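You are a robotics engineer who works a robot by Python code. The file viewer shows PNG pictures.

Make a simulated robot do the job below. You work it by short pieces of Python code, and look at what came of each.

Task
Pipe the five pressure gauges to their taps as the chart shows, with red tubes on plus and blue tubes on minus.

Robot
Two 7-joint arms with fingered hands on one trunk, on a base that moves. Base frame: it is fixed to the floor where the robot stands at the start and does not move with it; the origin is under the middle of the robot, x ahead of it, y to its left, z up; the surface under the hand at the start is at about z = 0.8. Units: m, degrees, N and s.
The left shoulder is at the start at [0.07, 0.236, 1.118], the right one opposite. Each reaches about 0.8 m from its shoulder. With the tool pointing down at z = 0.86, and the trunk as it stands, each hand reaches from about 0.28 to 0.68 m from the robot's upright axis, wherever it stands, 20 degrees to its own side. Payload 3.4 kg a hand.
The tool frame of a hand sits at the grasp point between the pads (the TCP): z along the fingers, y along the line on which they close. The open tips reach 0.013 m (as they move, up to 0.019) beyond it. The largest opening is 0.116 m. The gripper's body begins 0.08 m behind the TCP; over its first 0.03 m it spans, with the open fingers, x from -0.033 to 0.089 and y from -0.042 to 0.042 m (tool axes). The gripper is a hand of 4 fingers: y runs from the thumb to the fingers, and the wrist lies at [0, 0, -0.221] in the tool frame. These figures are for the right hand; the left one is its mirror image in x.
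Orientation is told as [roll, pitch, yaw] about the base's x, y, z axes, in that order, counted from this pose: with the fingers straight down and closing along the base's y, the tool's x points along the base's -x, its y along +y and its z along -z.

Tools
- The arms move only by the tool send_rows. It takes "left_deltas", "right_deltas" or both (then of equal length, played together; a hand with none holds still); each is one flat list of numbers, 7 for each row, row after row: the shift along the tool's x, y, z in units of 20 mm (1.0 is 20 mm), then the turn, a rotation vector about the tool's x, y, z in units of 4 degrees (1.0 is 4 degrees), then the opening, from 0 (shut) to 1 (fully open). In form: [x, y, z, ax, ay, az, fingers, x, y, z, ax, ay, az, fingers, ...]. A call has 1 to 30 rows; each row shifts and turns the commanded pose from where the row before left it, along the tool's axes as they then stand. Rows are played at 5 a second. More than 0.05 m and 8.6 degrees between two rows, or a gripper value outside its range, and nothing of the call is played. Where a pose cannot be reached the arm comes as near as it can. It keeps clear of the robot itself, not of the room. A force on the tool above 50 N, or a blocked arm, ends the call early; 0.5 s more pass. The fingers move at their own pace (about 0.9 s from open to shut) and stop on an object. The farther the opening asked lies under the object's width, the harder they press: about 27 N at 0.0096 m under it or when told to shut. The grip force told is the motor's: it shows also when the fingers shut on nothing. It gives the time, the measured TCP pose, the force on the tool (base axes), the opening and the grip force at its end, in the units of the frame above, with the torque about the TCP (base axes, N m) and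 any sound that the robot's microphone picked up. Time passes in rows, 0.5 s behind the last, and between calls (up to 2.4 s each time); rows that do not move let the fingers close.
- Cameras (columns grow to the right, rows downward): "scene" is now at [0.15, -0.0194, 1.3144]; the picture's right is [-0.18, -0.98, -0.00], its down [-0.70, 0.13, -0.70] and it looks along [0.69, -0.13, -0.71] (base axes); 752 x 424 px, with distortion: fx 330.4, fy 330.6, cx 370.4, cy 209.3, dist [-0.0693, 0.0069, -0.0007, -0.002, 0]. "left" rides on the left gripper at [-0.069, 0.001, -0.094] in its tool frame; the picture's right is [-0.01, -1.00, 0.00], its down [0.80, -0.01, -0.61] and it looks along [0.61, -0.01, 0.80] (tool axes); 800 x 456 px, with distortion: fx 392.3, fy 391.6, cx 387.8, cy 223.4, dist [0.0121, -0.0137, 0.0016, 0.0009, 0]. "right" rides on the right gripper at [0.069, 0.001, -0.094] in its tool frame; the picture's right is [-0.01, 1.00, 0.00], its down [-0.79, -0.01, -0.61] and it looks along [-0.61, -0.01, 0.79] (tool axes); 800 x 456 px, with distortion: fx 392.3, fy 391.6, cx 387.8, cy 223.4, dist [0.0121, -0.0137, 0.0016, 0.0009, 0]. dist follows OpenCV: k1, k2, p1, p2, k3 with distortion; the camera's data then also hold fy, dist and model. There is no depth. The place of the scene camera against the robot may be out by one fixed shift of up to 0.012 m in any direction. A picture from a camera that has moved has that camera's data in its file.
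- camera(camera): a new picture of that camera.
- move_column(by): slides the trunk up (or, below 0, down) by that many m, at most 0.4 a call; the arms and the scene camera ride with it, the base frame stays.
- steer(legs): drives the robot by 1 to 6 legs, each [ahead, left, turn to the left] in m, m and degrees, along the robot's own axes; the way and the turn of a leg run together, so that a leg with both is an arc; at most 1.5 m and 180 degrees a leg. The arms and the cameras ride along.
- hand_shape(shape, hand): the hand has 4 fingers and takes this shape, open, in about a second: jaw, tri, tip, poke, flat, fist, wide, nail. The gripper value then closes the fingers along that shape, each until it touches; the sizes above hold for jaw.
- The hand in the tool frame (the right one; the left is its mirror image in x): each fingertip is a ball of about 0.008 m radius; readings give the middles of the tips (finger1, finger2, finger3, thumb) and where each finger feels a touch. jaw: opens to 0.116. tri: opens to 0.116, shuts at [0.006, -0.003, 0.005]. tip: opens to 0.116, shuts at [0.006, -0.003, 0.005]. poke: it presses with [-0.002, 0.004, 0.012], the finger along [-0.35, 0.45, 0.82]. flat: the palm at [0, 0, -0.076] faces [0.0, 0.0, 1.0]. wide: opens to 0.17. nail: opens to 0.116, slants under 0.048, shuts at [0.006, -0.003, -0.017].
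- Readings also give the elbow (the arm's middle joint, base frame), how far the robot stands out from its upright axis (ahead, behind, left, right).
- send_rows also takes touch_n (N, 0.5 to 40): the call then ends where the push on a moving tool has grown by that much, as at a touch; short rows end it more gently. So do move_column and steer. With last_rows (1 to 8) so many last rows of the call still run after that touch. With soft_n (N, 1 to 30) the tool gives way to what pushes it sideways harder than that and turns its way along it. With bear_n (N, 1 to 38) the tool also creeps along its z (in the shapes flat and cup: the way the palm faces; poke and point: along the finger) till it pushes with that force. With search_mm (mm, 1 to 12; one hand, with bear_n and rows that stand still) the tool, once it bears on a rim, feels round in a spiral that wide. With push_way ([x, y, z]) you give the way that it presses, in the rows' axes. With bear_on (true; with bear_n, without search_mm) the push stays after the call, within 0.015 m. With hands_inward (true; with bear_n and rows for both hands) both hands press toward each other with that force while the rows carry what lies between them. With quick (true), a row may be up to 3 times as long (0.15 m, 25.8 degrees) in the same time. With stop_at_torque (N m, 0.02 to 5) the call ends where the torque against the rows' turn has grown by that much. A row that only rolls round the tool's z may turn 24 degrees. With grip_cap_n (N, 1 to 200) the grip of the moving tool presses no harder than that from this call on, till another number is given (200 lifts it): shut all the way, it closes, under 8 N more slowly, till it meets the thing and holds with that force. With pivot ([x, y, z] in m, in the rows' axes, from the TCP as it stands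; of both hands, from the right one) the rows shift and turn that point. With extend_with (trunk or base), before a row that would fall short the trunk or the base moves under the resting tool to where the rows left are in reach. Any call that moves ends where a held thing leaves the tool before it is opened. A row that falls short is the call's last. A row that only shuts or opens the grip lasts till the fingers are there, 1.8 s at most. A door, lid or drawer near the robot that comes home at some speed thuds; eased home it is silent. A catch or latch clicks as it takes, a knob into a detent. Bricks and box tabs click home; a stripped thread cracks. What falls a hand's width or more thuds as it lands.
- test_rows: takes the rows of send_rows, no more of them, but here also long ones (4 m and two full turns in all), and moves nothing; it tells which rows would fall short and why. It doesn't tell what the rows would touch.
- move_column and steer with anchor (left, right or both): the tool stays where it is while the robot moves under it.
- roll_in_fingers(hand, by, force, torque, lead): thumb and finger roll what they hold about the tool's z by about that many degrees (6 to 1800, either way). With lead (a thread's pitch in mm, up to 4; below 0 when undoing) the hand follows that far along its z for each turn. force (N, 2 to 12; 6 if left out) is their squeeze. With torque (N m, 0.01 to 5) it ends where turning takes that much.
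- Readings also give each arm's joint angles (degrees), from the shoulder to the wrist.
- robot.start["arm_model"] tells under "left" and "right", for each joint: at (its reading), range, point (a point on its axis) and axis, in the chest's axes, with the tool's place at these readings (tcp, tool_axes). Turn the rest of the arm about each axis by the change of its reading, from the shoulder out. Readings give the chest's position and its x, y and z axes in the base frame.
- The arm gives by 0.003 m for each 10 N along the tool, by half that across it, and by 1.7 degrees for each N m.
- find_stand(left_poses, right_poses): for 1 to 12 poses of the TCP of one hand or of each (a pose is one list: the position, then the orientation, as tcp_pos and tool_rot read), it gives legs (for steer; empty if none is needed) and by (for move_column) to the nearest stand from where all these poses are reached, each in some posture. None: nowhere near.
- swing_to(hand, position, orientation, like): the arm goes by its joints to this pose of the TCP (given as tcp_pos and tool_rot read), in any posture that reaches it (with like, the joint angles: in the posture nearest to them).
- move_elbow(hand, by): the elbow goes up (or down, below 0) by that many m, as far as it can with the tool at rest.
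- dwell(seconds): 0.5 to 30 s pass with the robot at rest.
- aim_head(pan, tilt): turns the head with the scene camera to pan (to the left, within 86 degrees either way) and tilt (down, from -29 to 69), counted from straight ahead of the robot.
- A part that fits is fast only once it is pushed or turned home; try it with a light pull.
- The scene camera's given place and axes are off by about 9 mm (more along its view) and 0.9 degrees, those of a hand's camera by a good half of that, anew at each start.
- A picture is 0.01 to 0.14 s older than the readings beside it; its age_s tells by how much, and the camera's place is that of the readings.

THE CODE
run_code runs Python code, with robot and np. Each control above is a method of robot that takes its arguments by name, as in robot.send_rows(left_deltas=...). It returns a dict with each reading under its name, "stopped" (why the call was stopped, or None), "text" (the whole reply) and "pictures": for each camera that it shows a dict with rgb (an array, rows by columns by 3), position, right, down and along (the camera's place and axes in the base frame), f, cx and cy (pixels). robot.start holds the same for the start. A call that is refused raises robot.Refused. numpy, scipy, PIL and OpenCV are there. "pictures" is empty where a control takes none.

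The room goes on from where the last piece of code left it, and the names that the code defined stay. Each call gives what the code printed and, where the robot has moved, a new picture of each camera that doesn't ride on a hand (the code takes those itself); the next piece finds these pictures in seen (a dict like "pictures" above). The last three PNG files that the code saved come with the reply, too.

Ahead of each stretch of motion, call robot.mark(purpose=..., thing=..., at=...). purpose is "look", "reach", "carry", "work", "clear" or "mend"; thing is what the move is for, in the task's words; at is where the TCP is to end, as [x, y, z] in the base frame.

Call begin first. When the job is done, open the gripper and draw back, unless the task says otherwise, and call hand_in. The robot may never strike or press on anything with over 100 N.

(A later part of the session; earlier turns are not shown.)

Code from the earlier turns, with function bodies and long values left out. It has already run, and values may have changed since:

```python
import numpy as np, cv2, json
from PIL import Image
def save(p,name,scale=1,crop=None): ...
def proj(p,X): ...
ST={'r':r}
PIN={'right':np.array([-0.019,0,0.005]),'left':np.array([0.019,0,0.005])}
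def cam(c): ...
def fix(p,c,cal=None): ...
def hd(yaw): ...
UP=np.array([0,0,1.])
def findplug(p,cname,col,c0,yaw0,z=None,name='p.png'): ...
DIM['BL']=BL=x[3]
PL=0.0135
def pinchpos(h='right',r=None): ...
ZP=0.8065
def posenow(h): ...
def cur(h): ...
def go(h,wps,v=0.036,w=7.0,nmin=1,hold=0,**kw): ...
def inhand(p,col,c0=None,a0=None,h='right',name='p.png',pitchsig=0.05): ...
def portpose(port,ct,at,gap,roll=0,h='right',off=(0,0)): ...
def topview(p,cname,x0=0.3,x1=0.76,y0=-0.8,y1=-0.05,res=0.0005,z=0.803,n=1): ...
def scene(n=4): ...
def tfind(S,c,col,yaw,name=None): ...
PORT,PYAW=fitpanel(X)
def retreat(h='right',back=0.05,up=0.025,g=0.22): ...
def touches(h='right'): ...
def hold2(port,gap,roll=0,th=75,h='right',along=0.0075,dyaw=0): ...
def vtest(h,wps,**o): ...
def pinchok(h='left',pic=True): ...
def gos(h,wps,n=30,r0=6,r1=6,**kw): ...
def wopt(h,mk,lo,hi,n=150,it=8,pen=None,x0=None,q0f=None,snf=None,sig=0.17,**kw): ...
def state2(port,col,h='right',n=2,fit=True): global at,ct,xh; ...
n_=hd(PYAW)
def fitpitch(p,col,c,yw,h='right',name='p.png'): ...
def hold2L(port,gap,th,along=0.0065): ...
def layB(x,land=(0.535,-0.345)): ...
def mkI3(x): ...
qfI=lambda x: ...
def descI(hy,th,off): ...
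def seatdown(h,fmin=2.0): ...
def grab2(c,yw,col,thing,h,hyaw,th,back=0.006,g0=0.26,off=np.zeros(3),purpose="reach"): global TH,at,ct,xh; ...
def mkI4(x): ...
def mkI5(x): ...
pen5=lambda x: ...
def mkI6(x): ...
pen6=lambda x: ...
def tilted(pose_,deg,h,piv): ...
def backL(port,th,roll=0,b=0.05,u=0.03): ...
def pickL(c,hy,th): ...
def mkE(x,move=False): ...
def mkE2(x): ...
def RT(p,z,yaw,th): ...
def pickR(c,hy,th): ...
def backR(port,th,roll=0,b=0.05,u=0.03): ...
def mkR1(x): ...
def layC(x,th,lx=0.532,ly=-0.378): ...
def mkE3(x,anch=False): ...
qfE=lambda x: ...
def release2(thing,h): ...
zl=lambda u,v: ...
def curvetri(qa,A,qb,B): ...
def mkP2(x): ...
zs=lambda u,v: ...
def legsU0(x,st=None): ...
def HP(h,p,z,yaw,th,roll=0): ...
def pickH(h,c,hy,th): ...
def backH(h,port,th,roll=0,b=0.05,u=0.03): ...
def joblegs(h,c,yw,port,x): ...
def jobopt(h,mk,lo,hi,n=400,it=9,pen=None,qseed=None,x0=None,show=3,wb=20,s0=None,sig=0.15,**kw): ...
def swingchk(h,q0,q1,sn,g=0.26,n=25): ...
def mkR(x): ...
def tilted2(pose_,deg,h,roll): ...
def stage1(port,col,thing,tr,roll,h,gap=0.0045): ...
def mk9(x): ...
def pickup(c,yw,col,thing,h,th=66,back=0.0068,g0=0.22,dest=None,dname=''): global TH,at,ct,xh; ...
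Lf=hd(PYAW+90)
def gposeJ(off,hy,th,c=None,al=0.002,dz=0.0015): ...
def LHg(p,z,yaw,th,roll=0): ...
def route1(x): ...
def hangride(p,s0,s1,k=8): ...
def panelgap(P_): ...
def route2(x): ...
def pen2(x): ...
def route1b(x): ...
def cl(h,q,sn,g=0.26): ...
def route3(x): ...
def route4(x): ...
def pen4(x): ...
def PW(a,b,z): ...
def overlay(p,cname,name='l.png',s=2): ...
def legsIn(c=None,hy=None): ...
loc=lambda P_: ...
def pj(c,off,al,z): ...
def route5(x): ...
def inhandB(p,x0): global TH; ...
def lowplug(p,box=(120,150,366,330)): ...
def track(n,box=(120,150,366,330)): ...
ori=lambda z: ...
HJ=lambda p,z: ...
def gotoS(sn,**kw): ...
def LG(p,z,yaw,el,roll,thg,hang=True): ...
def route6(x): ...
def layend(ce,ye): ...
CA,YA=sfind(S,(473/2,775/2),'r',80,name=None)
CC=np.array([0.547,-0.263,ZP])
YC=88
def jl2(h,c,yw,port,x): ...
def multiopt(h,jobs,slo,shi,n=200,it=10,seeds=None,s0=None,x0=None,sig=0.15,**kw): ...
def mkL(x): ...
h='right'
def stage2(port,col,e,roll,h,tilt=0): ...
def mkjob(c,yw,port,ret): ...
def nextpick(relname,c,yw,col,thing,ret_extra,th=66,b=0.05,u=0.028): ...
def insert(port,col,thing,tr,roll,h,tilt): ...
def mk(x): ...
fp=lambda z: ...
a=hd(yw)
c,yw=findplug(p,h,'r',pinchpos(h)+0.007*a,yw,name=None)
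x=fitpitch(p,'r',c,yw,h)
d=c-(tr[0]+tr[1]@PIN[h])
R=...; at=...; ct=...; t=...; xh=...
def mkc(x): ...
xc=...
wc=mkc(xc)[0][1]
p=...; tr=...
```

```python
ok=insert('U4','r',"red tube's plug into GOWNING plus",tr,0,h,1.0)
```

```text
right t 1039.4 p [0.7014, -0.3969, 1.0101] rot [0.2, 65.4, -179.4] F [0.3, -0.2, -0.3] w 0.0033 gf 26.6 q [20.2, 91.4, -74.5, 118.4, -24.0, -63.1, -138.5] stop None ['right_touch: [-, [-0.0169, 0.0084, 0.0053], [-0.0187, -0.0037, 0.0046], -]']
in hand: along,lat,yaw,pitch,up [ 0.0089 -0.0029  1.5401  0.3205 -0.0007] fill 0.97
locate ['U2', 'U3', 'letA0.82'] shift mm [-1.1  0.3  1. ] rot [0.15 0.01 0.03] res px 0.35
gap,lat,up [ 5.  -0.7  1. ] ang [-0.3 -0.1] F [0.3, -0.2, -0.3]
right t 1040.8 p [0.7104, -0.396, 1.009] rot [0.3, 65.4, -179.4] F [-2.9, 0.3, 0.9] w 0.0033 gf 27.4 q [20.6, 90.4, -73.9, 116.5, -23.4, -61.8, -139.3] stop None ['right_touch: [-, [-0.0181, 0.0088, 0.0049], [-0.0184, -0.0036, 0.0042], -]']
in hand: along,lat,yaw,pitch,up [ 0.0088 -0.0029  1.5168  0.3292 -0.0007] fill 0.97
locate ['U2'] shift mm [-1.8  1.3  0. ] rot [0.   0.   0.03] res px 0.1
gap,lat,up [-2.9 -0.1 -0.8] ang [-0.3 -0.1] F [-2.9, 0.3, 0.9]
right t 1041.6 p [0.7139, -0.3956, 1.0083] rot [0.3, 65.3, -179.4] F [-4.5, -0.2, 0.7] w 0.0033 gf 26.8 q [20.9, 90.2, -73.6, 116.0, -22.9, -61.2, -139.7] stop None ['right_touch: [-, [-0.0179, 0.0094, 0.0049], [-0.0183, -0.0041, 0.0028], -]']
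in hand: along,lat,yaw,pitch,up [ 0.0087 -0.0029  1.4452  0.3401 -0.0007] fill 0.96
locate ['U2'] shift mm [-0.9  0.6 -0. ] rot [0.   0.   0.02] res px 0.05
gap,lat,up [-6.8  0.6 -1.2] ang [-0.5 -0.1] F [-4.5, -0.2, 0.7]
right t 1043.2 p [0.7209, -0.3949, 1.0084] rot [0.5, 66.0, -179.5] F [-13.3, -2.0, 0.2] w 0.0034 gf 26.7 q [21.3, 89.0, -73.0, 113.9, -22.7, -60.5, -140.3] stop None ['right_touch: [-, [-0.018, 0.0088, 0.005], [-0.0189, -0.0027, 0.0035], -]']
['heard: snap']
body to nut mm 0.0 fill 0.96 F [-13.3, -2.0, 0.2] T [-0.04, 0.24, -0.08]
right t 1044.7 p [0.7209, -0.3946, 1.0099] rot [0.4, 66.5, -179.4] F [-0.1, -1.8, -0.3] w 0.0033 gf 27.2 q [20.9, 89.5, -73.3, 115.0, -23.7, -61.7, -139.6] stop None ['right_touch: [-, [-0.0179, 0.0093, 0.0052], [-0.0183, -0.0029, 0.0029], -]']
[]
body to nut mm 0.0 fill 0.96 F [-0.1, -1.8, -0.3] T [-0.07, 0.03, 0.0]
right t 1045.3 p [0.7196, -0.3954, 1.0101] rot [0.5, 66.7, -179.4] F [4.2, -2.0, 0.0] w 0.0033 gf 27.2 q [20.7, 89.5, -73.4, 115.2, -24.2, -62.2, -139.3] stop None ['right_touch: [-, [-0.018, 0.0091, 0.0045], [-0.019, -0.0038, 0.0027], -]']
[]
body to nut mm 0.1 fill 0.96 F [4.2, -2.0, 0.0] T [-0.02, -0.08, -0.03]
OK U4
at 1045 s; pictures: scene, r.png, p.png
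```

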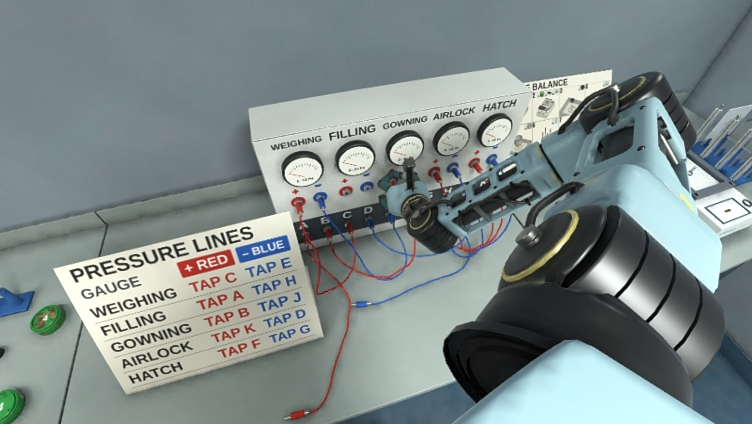

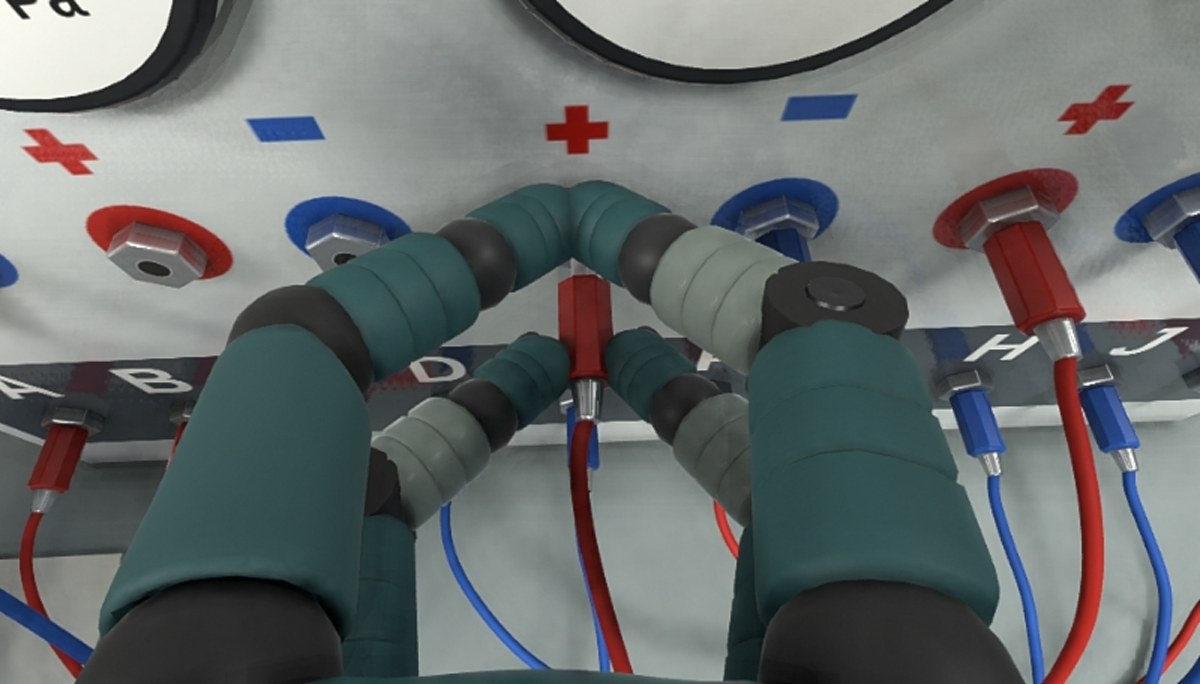

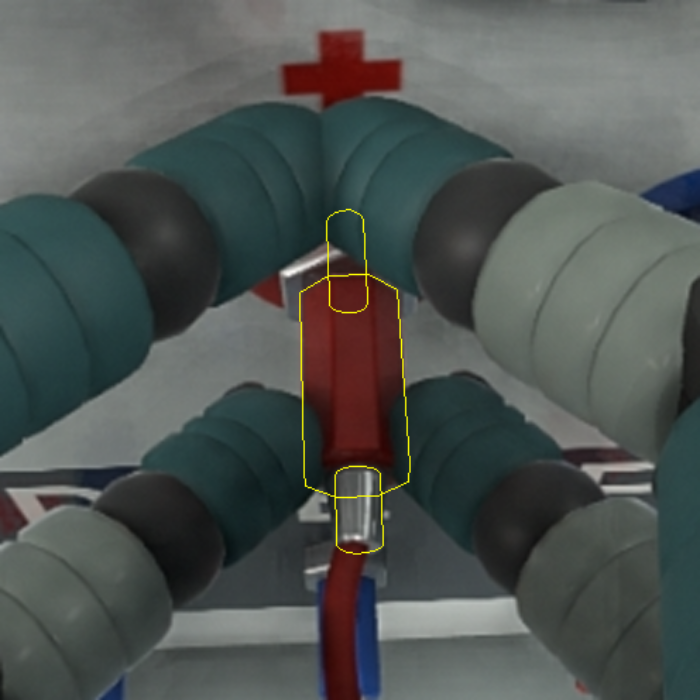

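```python
S=scene(6);CA,YA=tfind(S,CA,'r',YA,name=None);CC,YC=tfind(S,CC,'b',YC,name=None);Image.fromarray(topview(S,'scene',0.3,0.8,-0.65,0.05,0.0006)).save('t.png')
t,R=cur(h);ret=[w[:2] for w in retreat(h,0.05,0.028)]
def mkp(c,yw,port):
    def mk(x):
        hov,L=jl2(h,c,yw,port,x[:7]);hv=HP(h,c[:2]-0.018*hd(yw)[:2],ZP+0.075,yw,64)
        return [('rows',ret+[HP(h,x[7:9],x[9],x[10],x[11],x[12]),hv],{'g':0.24,'skip':('panel','gauges')}),('rows',[hov],{'g':0.24})]+L
    return mk
xa=wopt(h,mkp(CA,YA,'U2'),[65,-10,0.1,0.1,0.5,0.2,0,0.52,-0.38,0.96,-10,55,-20],[68,15,0.9,1,1,1,1,0.585,-0.27,1.03,50,80,35],n=100,it=6,mj=20,T=16)
xt=wopt(h,mkp(CC,YC,'U3'),[65,-10,0.1,0.1,0.5,0.2,0,0.52,-0.38,0.96,-10,55,-20],[68,15,0.9,1,1,1,1,0.585,-0.27,1.03,50,80,35],n=100,it=6,mj=20,T=16)
```

```text
plug [ 0.3517 -0.0959  0.8065] 90.8 fill 0.98
plug [ 0.5456 -0.2694  0.8065] 80.0 fill 0.88
score -6.6 x [67.101, 13.076, 0.792, 0.927, 0.661, 0.532, 0.745, 0.585, -0.356, 0.965, 16.162, 79.664, 11.392]
  marg 15 err 0.0000 spd 13 len 16 [20, 60, -93, 112, -91, -21, -144] {}
  marg 27 err 0.0000 spd 5 len 0 [20, 57, -93, 108, -94, -22, -141] {}
  marg 32 err 0.0000 spd 14 len 1 [22, 46, -100, 88, -110, -32, -122] {'table': 0.025}
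  marg 22 err 0.0000 spd 10 len 15 [24, 77, -76, 120, -28, -71, -135] {'gauges': 0.031}
  marg 24 err 0.0000 spd 7 len 1 [26, 75, -74, 112, -27, -66, -135] {}
  marg 20 err 0.0000 spd 8 len 1 [24, 80, -75, 123, -28, -73, -135] {}
score -6.0 x [67.951, 13.159, 0.254, 0.854, 0.641, 0.633, 0.19, 0.585, -0.367, 0.961, 18.95, 78.966, 0.725]
  marg 15 err 0.0000 spd 14 len 13 [21, 79, -90, 91, -139, -41, -79] {}
  marg 24 err 0.0000 spd 5 len 0 [21, 75, -90, 86, -138, -43, -80] {}
  marg 24 err 0.0000 spd 15 len 1 [18, 60, -91, 65, -139, -52, -78] {'table': 0.024}
  marg 20 err 0.0000 spd 13 len 12 [15, 85, -72, 120, -33, -68, -127] {'gauges': 0.031}
  marg 24 err 0.0000 spd 6 len 1 [18, 82, -70, 112, -32, -63, -128] {}
  marg 20 err 0.0000 spd 8 len 1 [16, 88, -71, 123, -33, -69, -126] {}
at 1045 s; pictures: t.png
```

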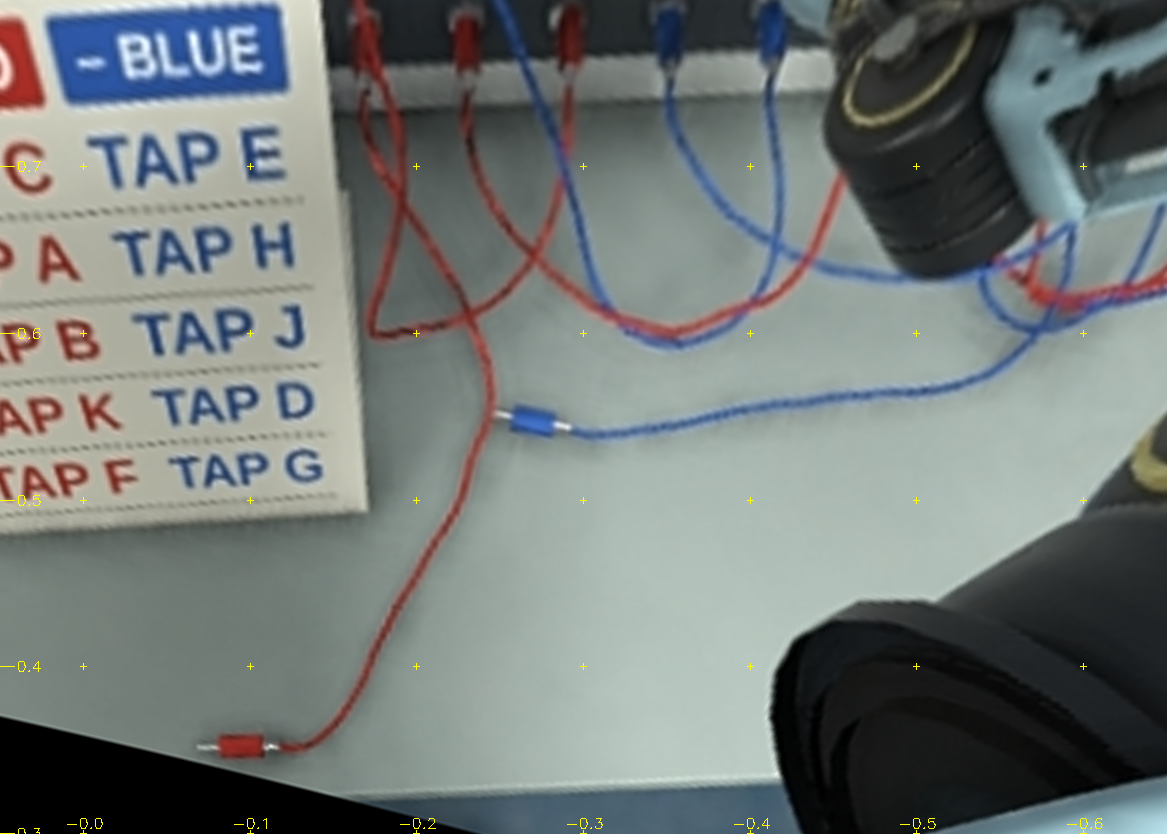

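```python
release2("red tube's plug in GOWNING plus",h)
hv=HP(h,CA[:2]-0.018*hd(YA)[:2],ZP+0.075,YA-2,64);via=HP(h,(0.572,-0.35),0.975,18,79,10)
w=retreat(h,0.05,0.028)+[(*via,0.24),(*hv,0.22)]
robot.mark(purpose="reach",thing="free plug of the red tube from tap A",at=[float(v) for v in hv[0]])
if vtest(h,[x[:2] for x in w],skip=('panel','gauges'),need=0.01):
    go(h,w,v=0.027)
    p=cam(h);c,yw=findplug(p,h,'r',CA,YA);save(p,'r.png',1.5);x=fitpitch(p,'r',c,yw,h,name=None)
```

```text
right t 1047.8 p [0.7172, -0.396, 1.0081] rot [0.6, 66.6, -179.4] F [0.3, -0.4, 0.0] w 0.026 gf 0.0 q [20.5, 89.3, -73.5, 115.1, -24.4, -62.2, -139.0] stop None []
  marg 14 err 0.0000 spd 13 len 15 [19, 60, -92, 112, -88, -23, -147] {}
17 ['every row is in reach']
right t 1052.2 p [0.3527, -0.1139, 0.9017] rot [-0.1, 64.1, -91.4] F [0.4, 0.9, -0.3] w 0.0248 gf 0.1 q [17.7, 61.3, -91.6, 113.2, -89.8, -23.5, -146.8] stop None []
plug [ 0.3538 -0.0955  0.8065] 90.5 fill 0.99
x,y,yaw,pitch [ 0.3538 -0.0957 90.553   6.3084] 0.99
at 1052 s; pictures: scene, p.png, r.png
```

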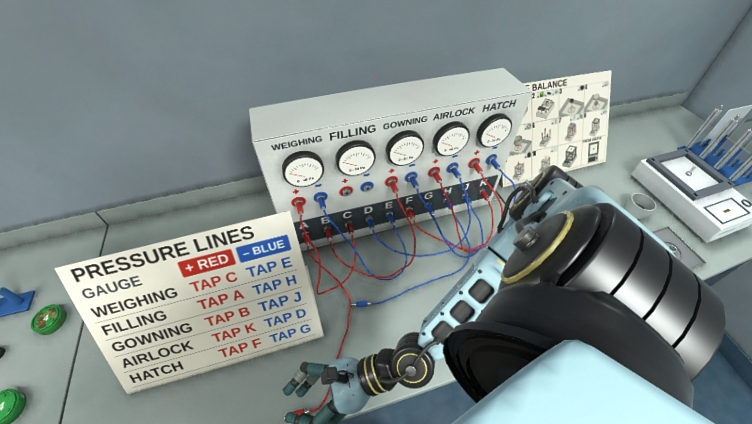

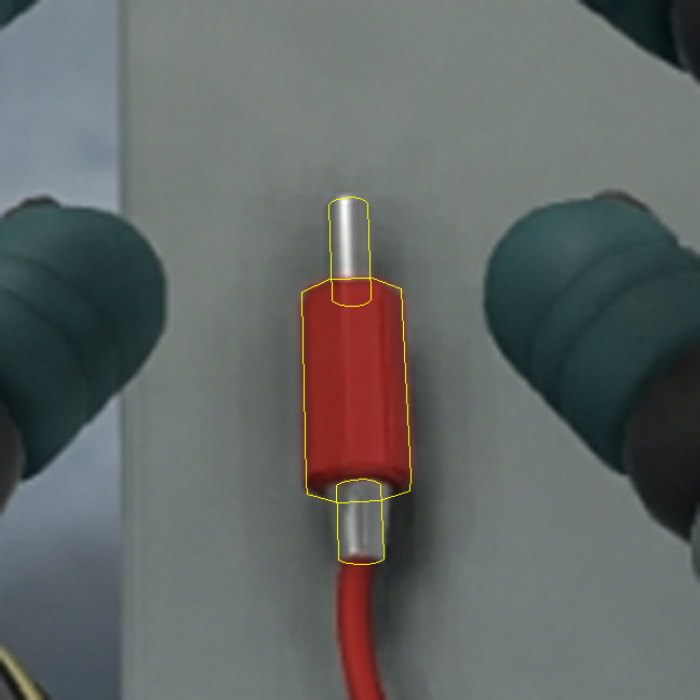

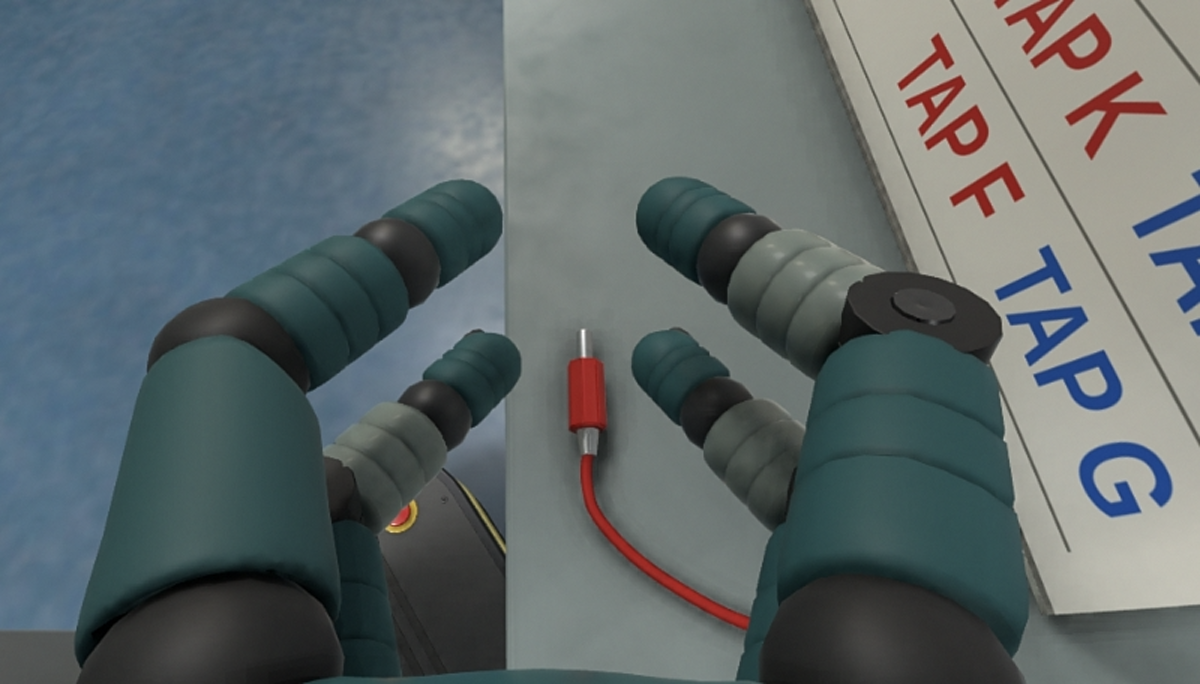

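```python
ok=pickup(c,yw,'r',"free plug of the red tube from tap A",h,th=66,back=0.0066,g0=0.2,dest=hold2('U2',0.03,0,66)[0],dname="red tube's plug to FILLING plus");print(ok)
def mkcarry(port,roll):
    def mkc(x):
        pp=portpose(port,ct,at,0.034,roll,h)
        return [('rows',[HP(h,x[:2],x[2],x[3],x[4]),HP(h,x[5:7],x[7],x[8],x[9],roll*.5),(pp[0]-n_*0.025+UP*0.012,pp[1]),pp],{'g':0,'want':0.035}),('rows',[portpose(port,ct,at,-0.0133,roll,h)],{'g':0,'skip':('panel','gauges')})]
    return mkc
if ok:
    mkc=mkcarry('U2',0)
    xc=wopt(h,mkc,[0.40,-0.26,0.86,30,64,0.54,-0.32,0.97,-5,64],[0.48,-0.18,0.93,80,76,0.59,-0.27,1.02,30,78],n=70,it=5,mj=18,T=18)
    wc=mkc(xc)[0][1];print(vtest(h,wc,g=0,need=0.015))
```

```text
marg 32 err 0.0000 spd 12 len 1 [21, 50, -96, 95, -106, -27, -128] {}
2 ['every row is in reach']
right t 1053.6 p [0.3534, -0.0986, 0.8468] rot [0.2, 65.9, -89.6] F [0.3, 1.2, 0.3] w 0.0228 gf 0.1 q [20.4, 50.7, -96.2, 96.1, -106.4, -27.4, -128.6] stop None []
plug [ 0.3545 -0.0967  0.8065] 90.3 fill 0.98
x,y,yaw,pitch [ 0.3545 -0.0968 90.2175  2.6431] 0.98
right t 1056.1 p [0.355, -0.1003, 0.829] rot [0.1, 65.9, -89.7] F [0.6, 0.1, 2.9] w 0.0229 gf 0.1 q [20.8, 47.6, -98.0, 90.3, -109.9, -29.7, -123.9] stop stopped in row 10 (right hand): the force on the tool changed by as much as was asked; the commanded pose now lies on the row's line, as far along as the tool got ['right_touch: [-, [-0.023, 0.0218, 0.0138], [-0.0229, -0.0208, 0.014], -]', "stopped in row 10 (right hand): the force on the tool changed by as much as was asked; the commanded pose now lies on the row's line, as far along as the tool got"]
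right t 1057.8 p [0.3551, -0.1005, 0.8289] rot [0.2, 65.9, -89.5] F [0.3, 0.6, 2.4] w 0.0 gf 26.9 q [20.9, 47.6, -98.0, 90.3, -109.9, -29.6, -124.0] stop None ['right_touch: [-, [-0.0192, 0.007, 0.005], [-0.0187, -0.0068, 0.004], -]']
z 0.8096145014402787 0.8095145107691097
in hand: along,lat,yaw,pitch,up [ 0.006   0.0001  1.3787  0.3043 -0.0007] fill 0.96
pinch width 0.0219 contact offset mm [ 0.3 -0.3  0.5]
right t 1059.3 p [0.356, -0.099, 0.8557] rot [0.1, 65.8, -89.6] F [-0.1, -0.3, 0.3] w 0.0 gf 27.3 q [20.0, 52.5, -94.8, 98.8, -105.3, -25.9, -130.0] stop None ['right_touch: [-, [-0.0177, 0.0062, 0.005], [-0.0197, -0.007, 0.0041], -]']
in hand: along,lat,yaw,pitch,up [ 0.0059  0.0001  1.1658  0.308  -0.0007] fill 0.95
pinch width 0.0219 contact offset mm [ 0.5 -0.8  0.6]
True
score -5.1 x [0.465, -0.237, 0.926, 79.548, 64.684, 0.585, -0.292, 0.973, 5.216, 69.259]
  marg 16 err 0.0000 spd 10 len 18 [33, 74, -82, 121, -18, -78, -151] {'gauges': 0.033}
  marg 17 err 0.0000 spd 6 len 1 [36, 73, -79, 113, -15, -70, -154] {}
  marg 15 err 0.0000 spd 10 len 18 [33, 74, -82, 121, -18, -78, -151] {'gauges': 0.033}
20 ['every row is in reach']
True
at 1059 s; pictures: scene, p.png, r.png
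```

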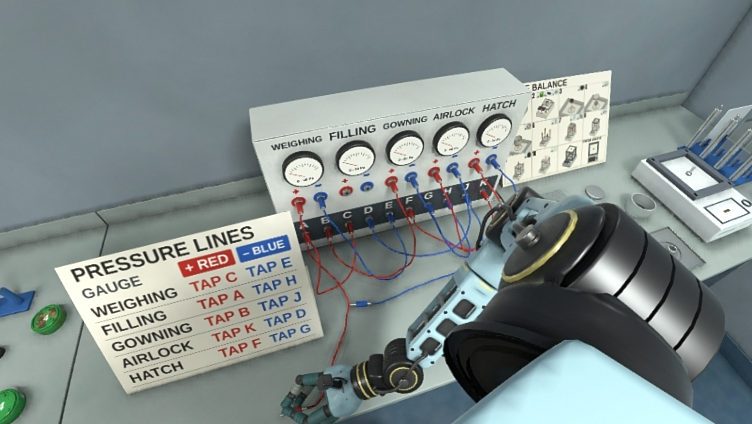

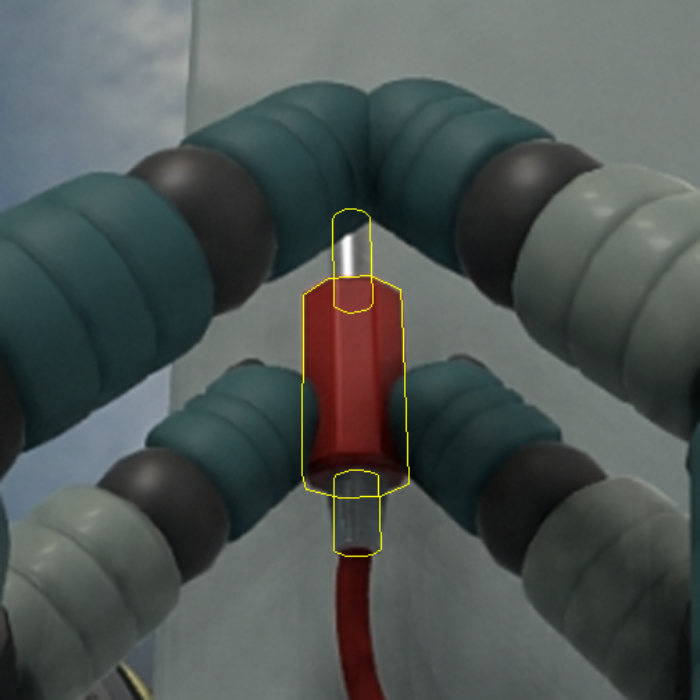

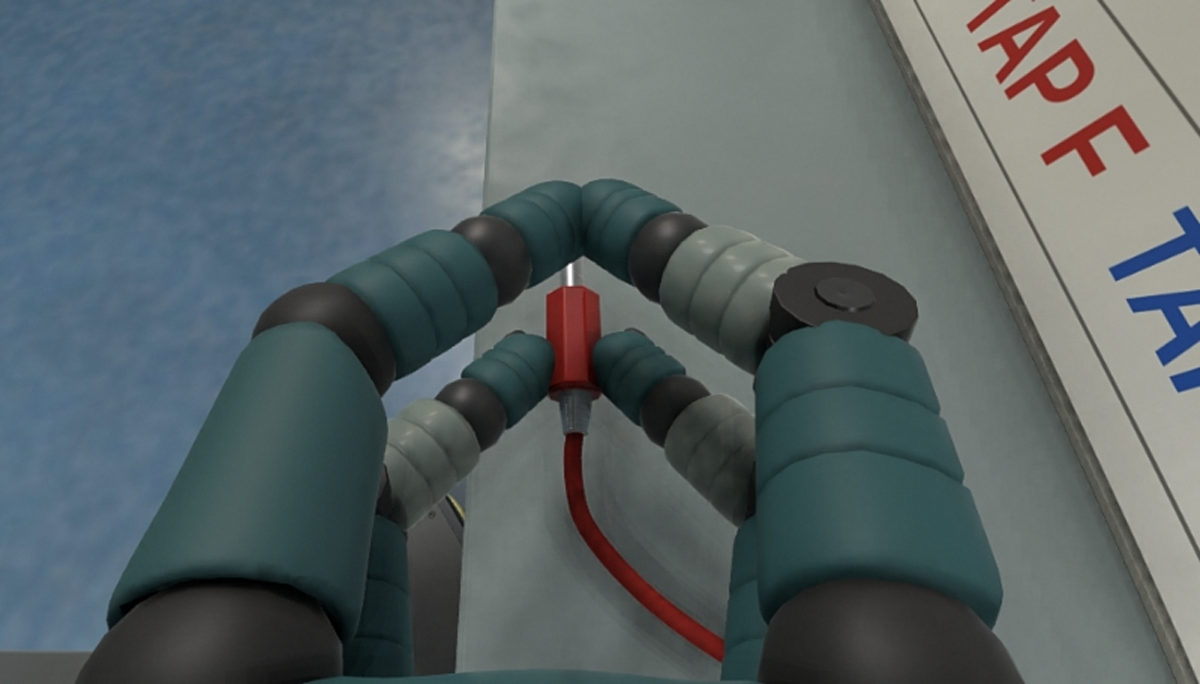

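```python
xc[7]=0.993;xc[9]=73;wc=mkc(xc)[0][1]
if vtest(h,wc,g=0,need=0.015):
    gos(h,wc,n=28,r0=4,r1=5)
    p,tr,e=state2('U2','r',h);save(p,'r.png',1.5);print(pinchok(h,False))
```

```text
marg 13 err 0.0000 spd 11 len 18 [33, 74, -82, 121, -18, -78, -151] {'gauges': 0.033}
20 ['every row is in reach']
right t 1065.2 p [0.6707, -0.289, 1.0106] rot [0.7, 65.9, -178.1] F [0.5, -0.7, 0.4] w 0.0 gf 26.9 q [33.3, 74.9, -82.2, 121.5, -19.3, -78.9, -151.9] stop None ['right_touch: [-, [-0.0182, 0.0053, 0.0035], [-0.0193, -0.0066, 0.0044], -]']
in hand: along,lat,yaw,pitch,up [ 0.0062 -0.0003  2.459   0.3188 -0.0007] fill 0.97
locate ['U2', 'U3'] shift mm [-0.2 -0.3  0.6] rot [ 0.01 -0.01 -0.02] res px 0.15
gap,lat,up [34.3  2.8  0.8] ang [1.4 0.4] F [0.5, -0.7, 0.4]
pinch width 0.0219 contact offset mm [ 0.5 -1.1 -0. ]
True
at 1065 s; pictures: scene, p.png, r.png
```

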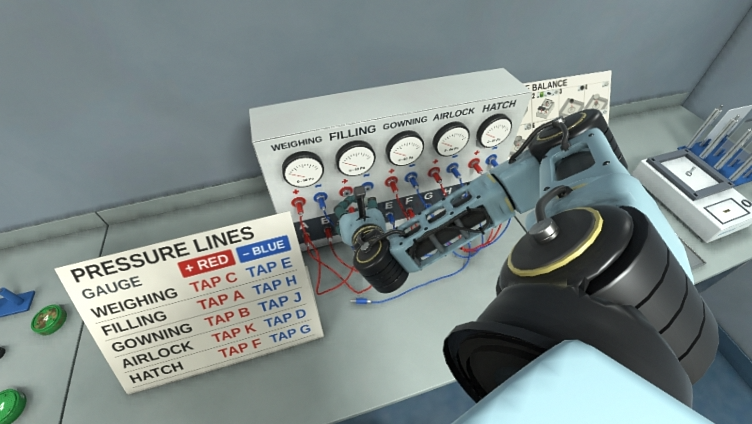

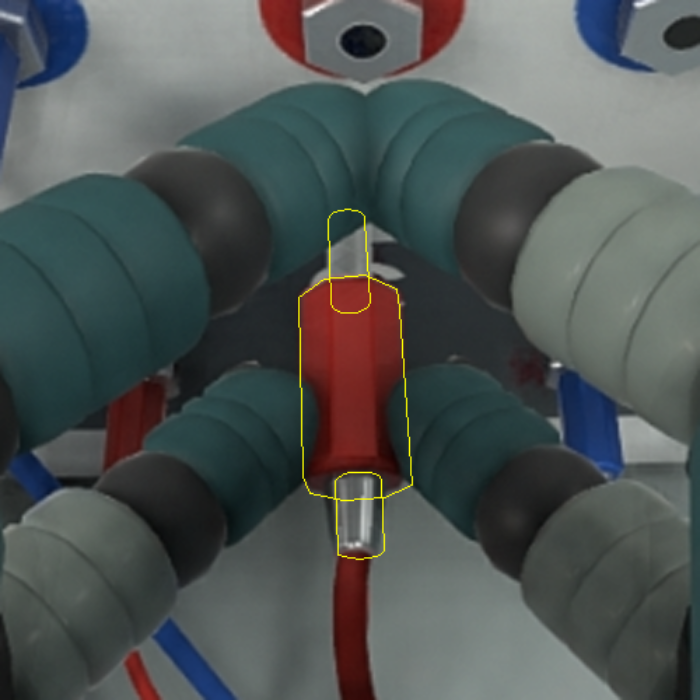

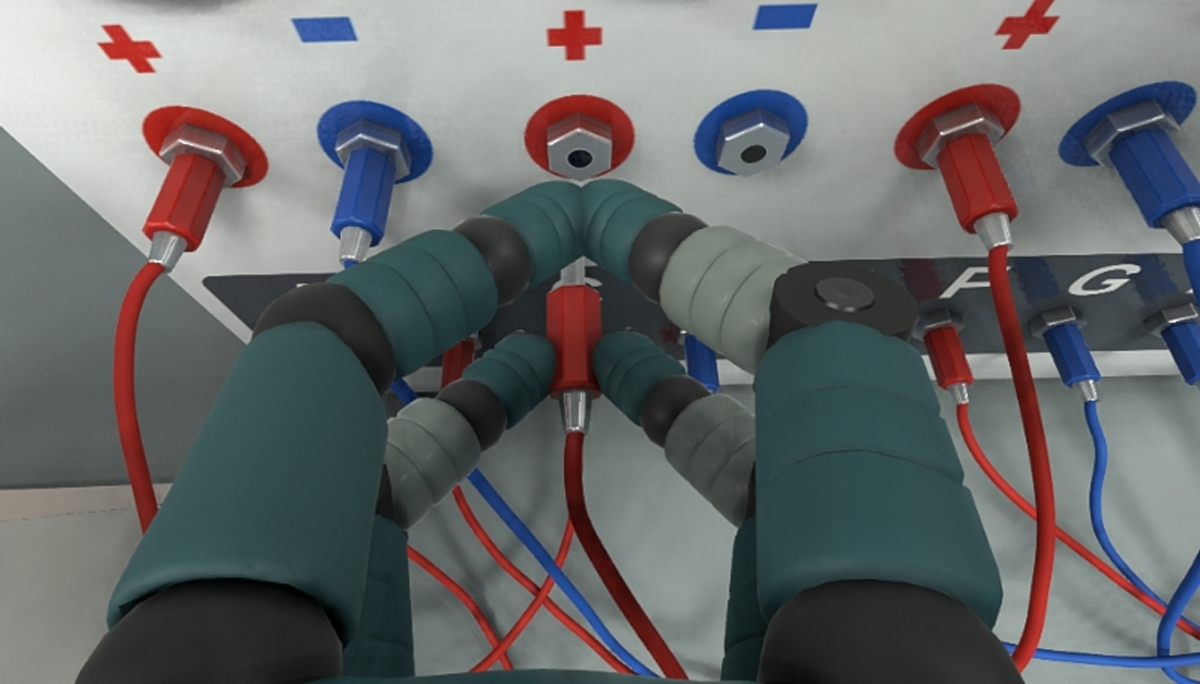

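```python
ok=insert('U2','r',"red tube's plug into FILLING plus",tr,0,h,3.0)
```

```text
right t 1066.6 p [0.7012, -0.2879, 1.0103] rot [0.6, 65.3, -179.3] F [0.3, 0.8, -0.1] w 0.0 gf 27.2 q [35.3, 73.7, -80.3, 116.5, -15.8, -75.1, -153.5] stop None ['right_touch: [-, [-0.0182, 0.0058, 0.0032], [-0.0189, -0.007, 0.0045], -]']
in hand: along,lat,yaw,pitch,up [ 0.0061 -0.0001  1.6936  0.3269 -0.0007] fill 0.96
locate ['U3'] shift mm [-1.   0.9 -1.1] rot [ 0.01  0.01 -0.  ] res px 0.1
gap,lat,up [ 4.7  0.8 -0.9] ang [-0.4 -0.2] F [0.3, 0.8, -0.1]
right t 1068.3 p [0.7051, -0.2888, 1.011] rot [0.5, 65.2, -179.4] F [-3.1, -0.3, -0.6] w 0.0 gf 26.8 q [35.6, 73.9, -79.9, 116.0, -15.1, -74.2, -153.9] stop stopped in row 5 (right hand): the force on the tool changed by as much as was asked; the commanded pose now lies on the row's line, as far along as the tool got ['right_touch: [-, [-0.018, 0.006, 0.004], [-0.0197, -0.0068, 0.0035], -]', "stopped in row 5 (right hand): the force on the tool changed by as much as was asked; the commanded pose now lies on the row's line, as far along as the tool got"]
in hand: along,lat,yaw,pitch,up [ 0.0059  0.0001  0.7528  0.3365 -0.0007] fill 0.96
no holes seen
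gap,lat,up [-0.5  0.4  1.1] ang [-1.5 -0.2] F [-3.1, -0.3, -0.6]
NOT IN THE HOLE
at 1068 s; pictures: scene, p.png, r.png
```

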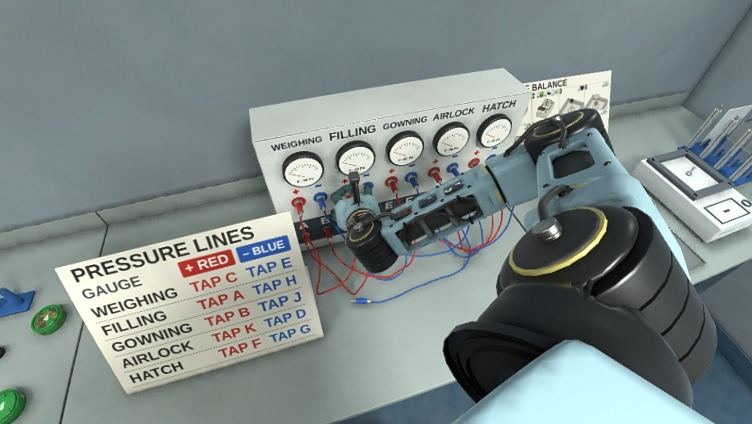

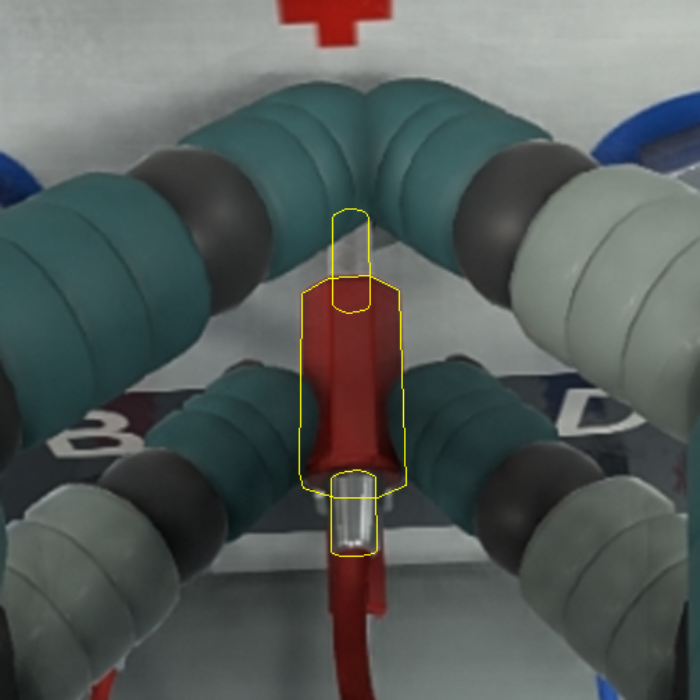

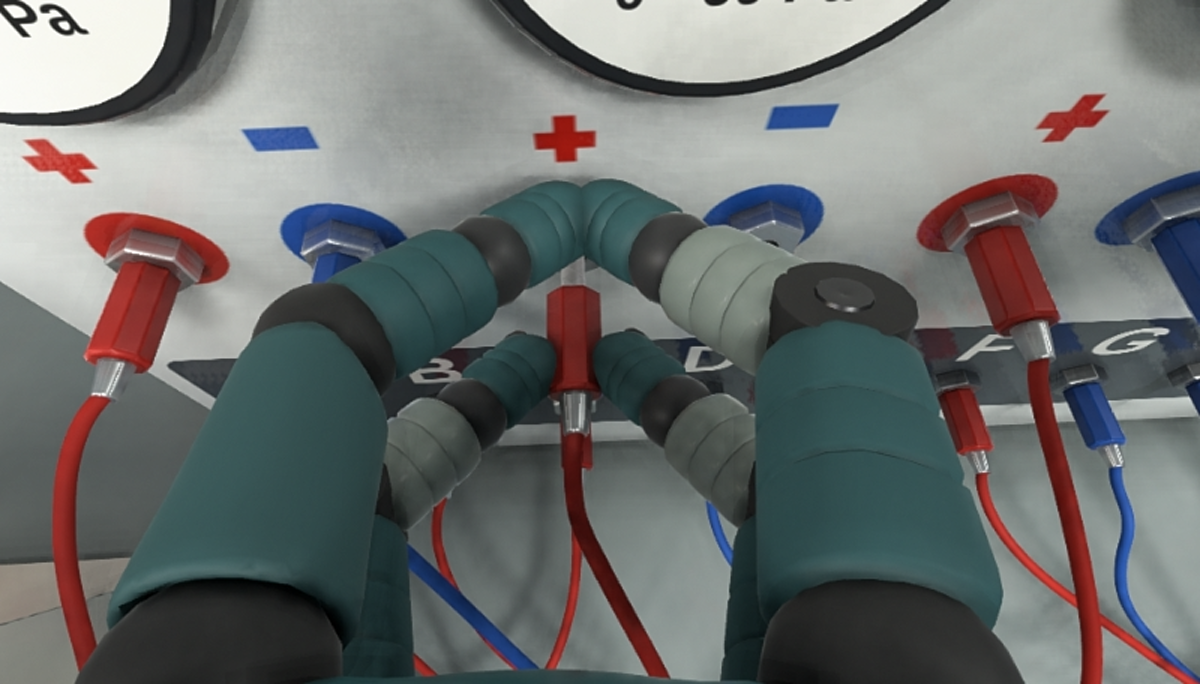

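```python
ps=[cam(h) for i in range(6)];p=dict(ps[-1]);p['rgb']=np.mean([q['rgb'] for q in ps],0).round().astype(np.uint8)
c_,a_,x_=inhand(p,'r',[xh[0],xh[1],xh[2],2,-0.0007],h=h,pitchsig=8,name=None)
x0,y0,x1,y1=330,60,560,240;sc=7;im=cv2.resize(p['rgb'][y0:y1,x0:x1],None,fx=sc,fy=sc,interpolation=cv2.INTER_CUBIC);q=fix(p,h)
for k in ('U2','U3'):
    for rr in (0.003,0.0115):
        an=np.linspace(0,6.283,40);ring=PORT[k]+rr*(np.outer(np.cos(an),Lf)+np.outer(np.sin(an),UP));u=(proj(q,ring)-[x0,y0]+0.5)*sc-0.5;cv2.polylines(im,[u.round().astype(np.int32)],True,(255,255,0),1)
tr=posenow(h);tip=tr[0]+tr[1]@(ct+at*(BL+PL));u=(proj(q,tip).ravel()-[x0,y0]+0.5)*sc-0.5;cv2.drawMarker(im,tuple(u.round().astype(int)),(255,0,255),0,20,1)
Image.fromarray(im).save('z.png')
```

```text
in hand: along,lat,yaw,pitch,up [ 0.0058  0.      0.858   3.4908 -0.0007] fill 0.95
at 1068 s; pictures: z.png
```

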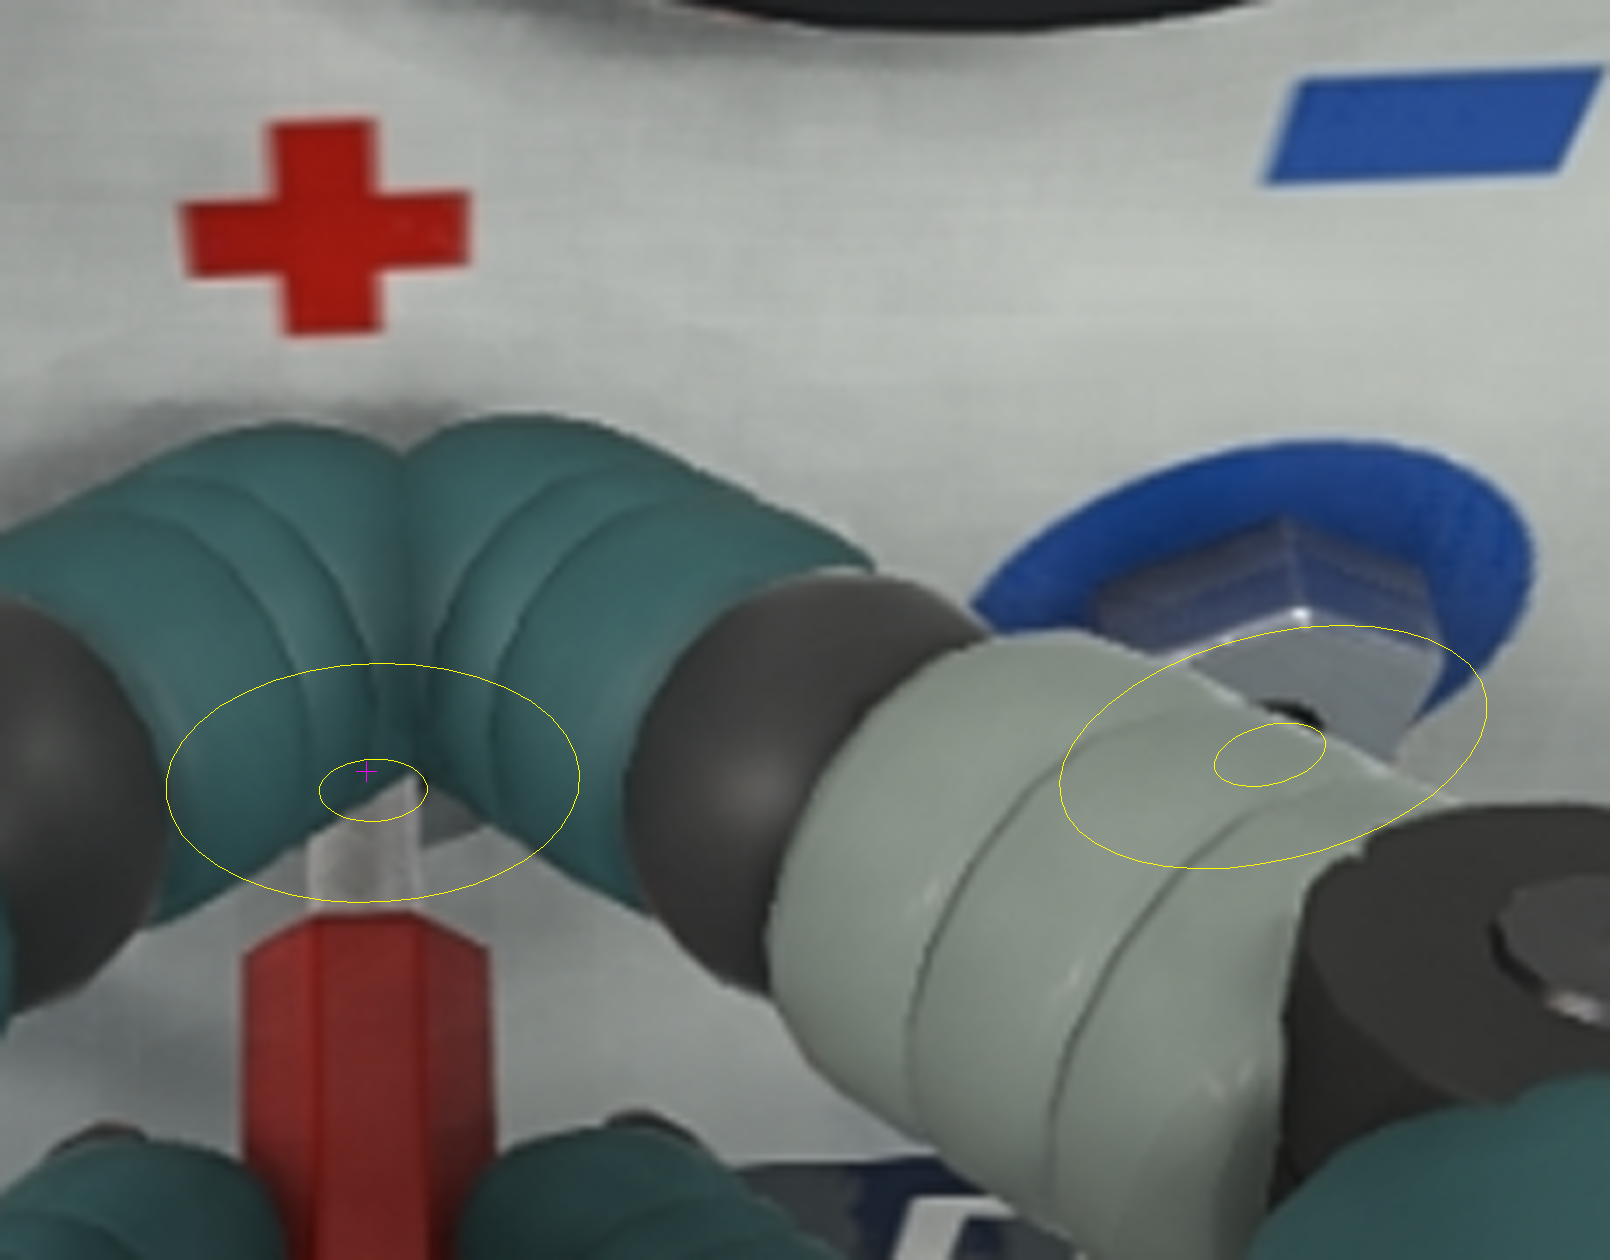

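```python
t,R=cur(h);d=-Lf*0.0006-UP*0.0011
go(h,[(t-n_*0.0018+0.5*d,R),(t-n_*0.0012+d,R)],v=0.002)
t,R=cur(h);go(h,[(t+n_*0.007,R)],v=0.0028,touch_n=6)
p,tr,e=state2('U2','r',h,n=3);save(p,'z.png',5,(320,120,450,300))
```

```text
right t 1069.1 p [0.7064, -0.2884, 1.0102] rot [0.7, 65.4, -179.4] F [-0.1, -0.7, -0.4] w 0.0 gf 26.8 q [35.5, 73.8, -80.0, 115.7, -15.5, -74.2, -153.7] stop None ['right_touch: [-, [-0.0182, 0.0056, 0.0037], [-0.0196, -0.0071, 0.0038], -]']
right t 1070.5 p [0.7121, -0.2882, 1.011] rot [0.8, 65.5, -179.5] F [-3.6, 0.5, -0.8] w 0.0 gf 27.3 q [35.8, 73.2, -79.6, 114.5, -15.0, -73.7, -154.1] stop None ['right_touch: [-, [-0.0174, 0.006, 0.0045], [-0.0193, -0.0079, 0.0042], -]']
in hand: along,lat,yaw,pitch,up [ 0.0057  0.0001  0.7795  0.3378 -0.0007] fill 0.94
no holes seen
gap,lat,up [-7.5 -0.7  1.2] ang [-1.8  0.2] F [-3.6, 0.5, -0.8]
at 1071 s; pictures: scene, p.png, z.png
```

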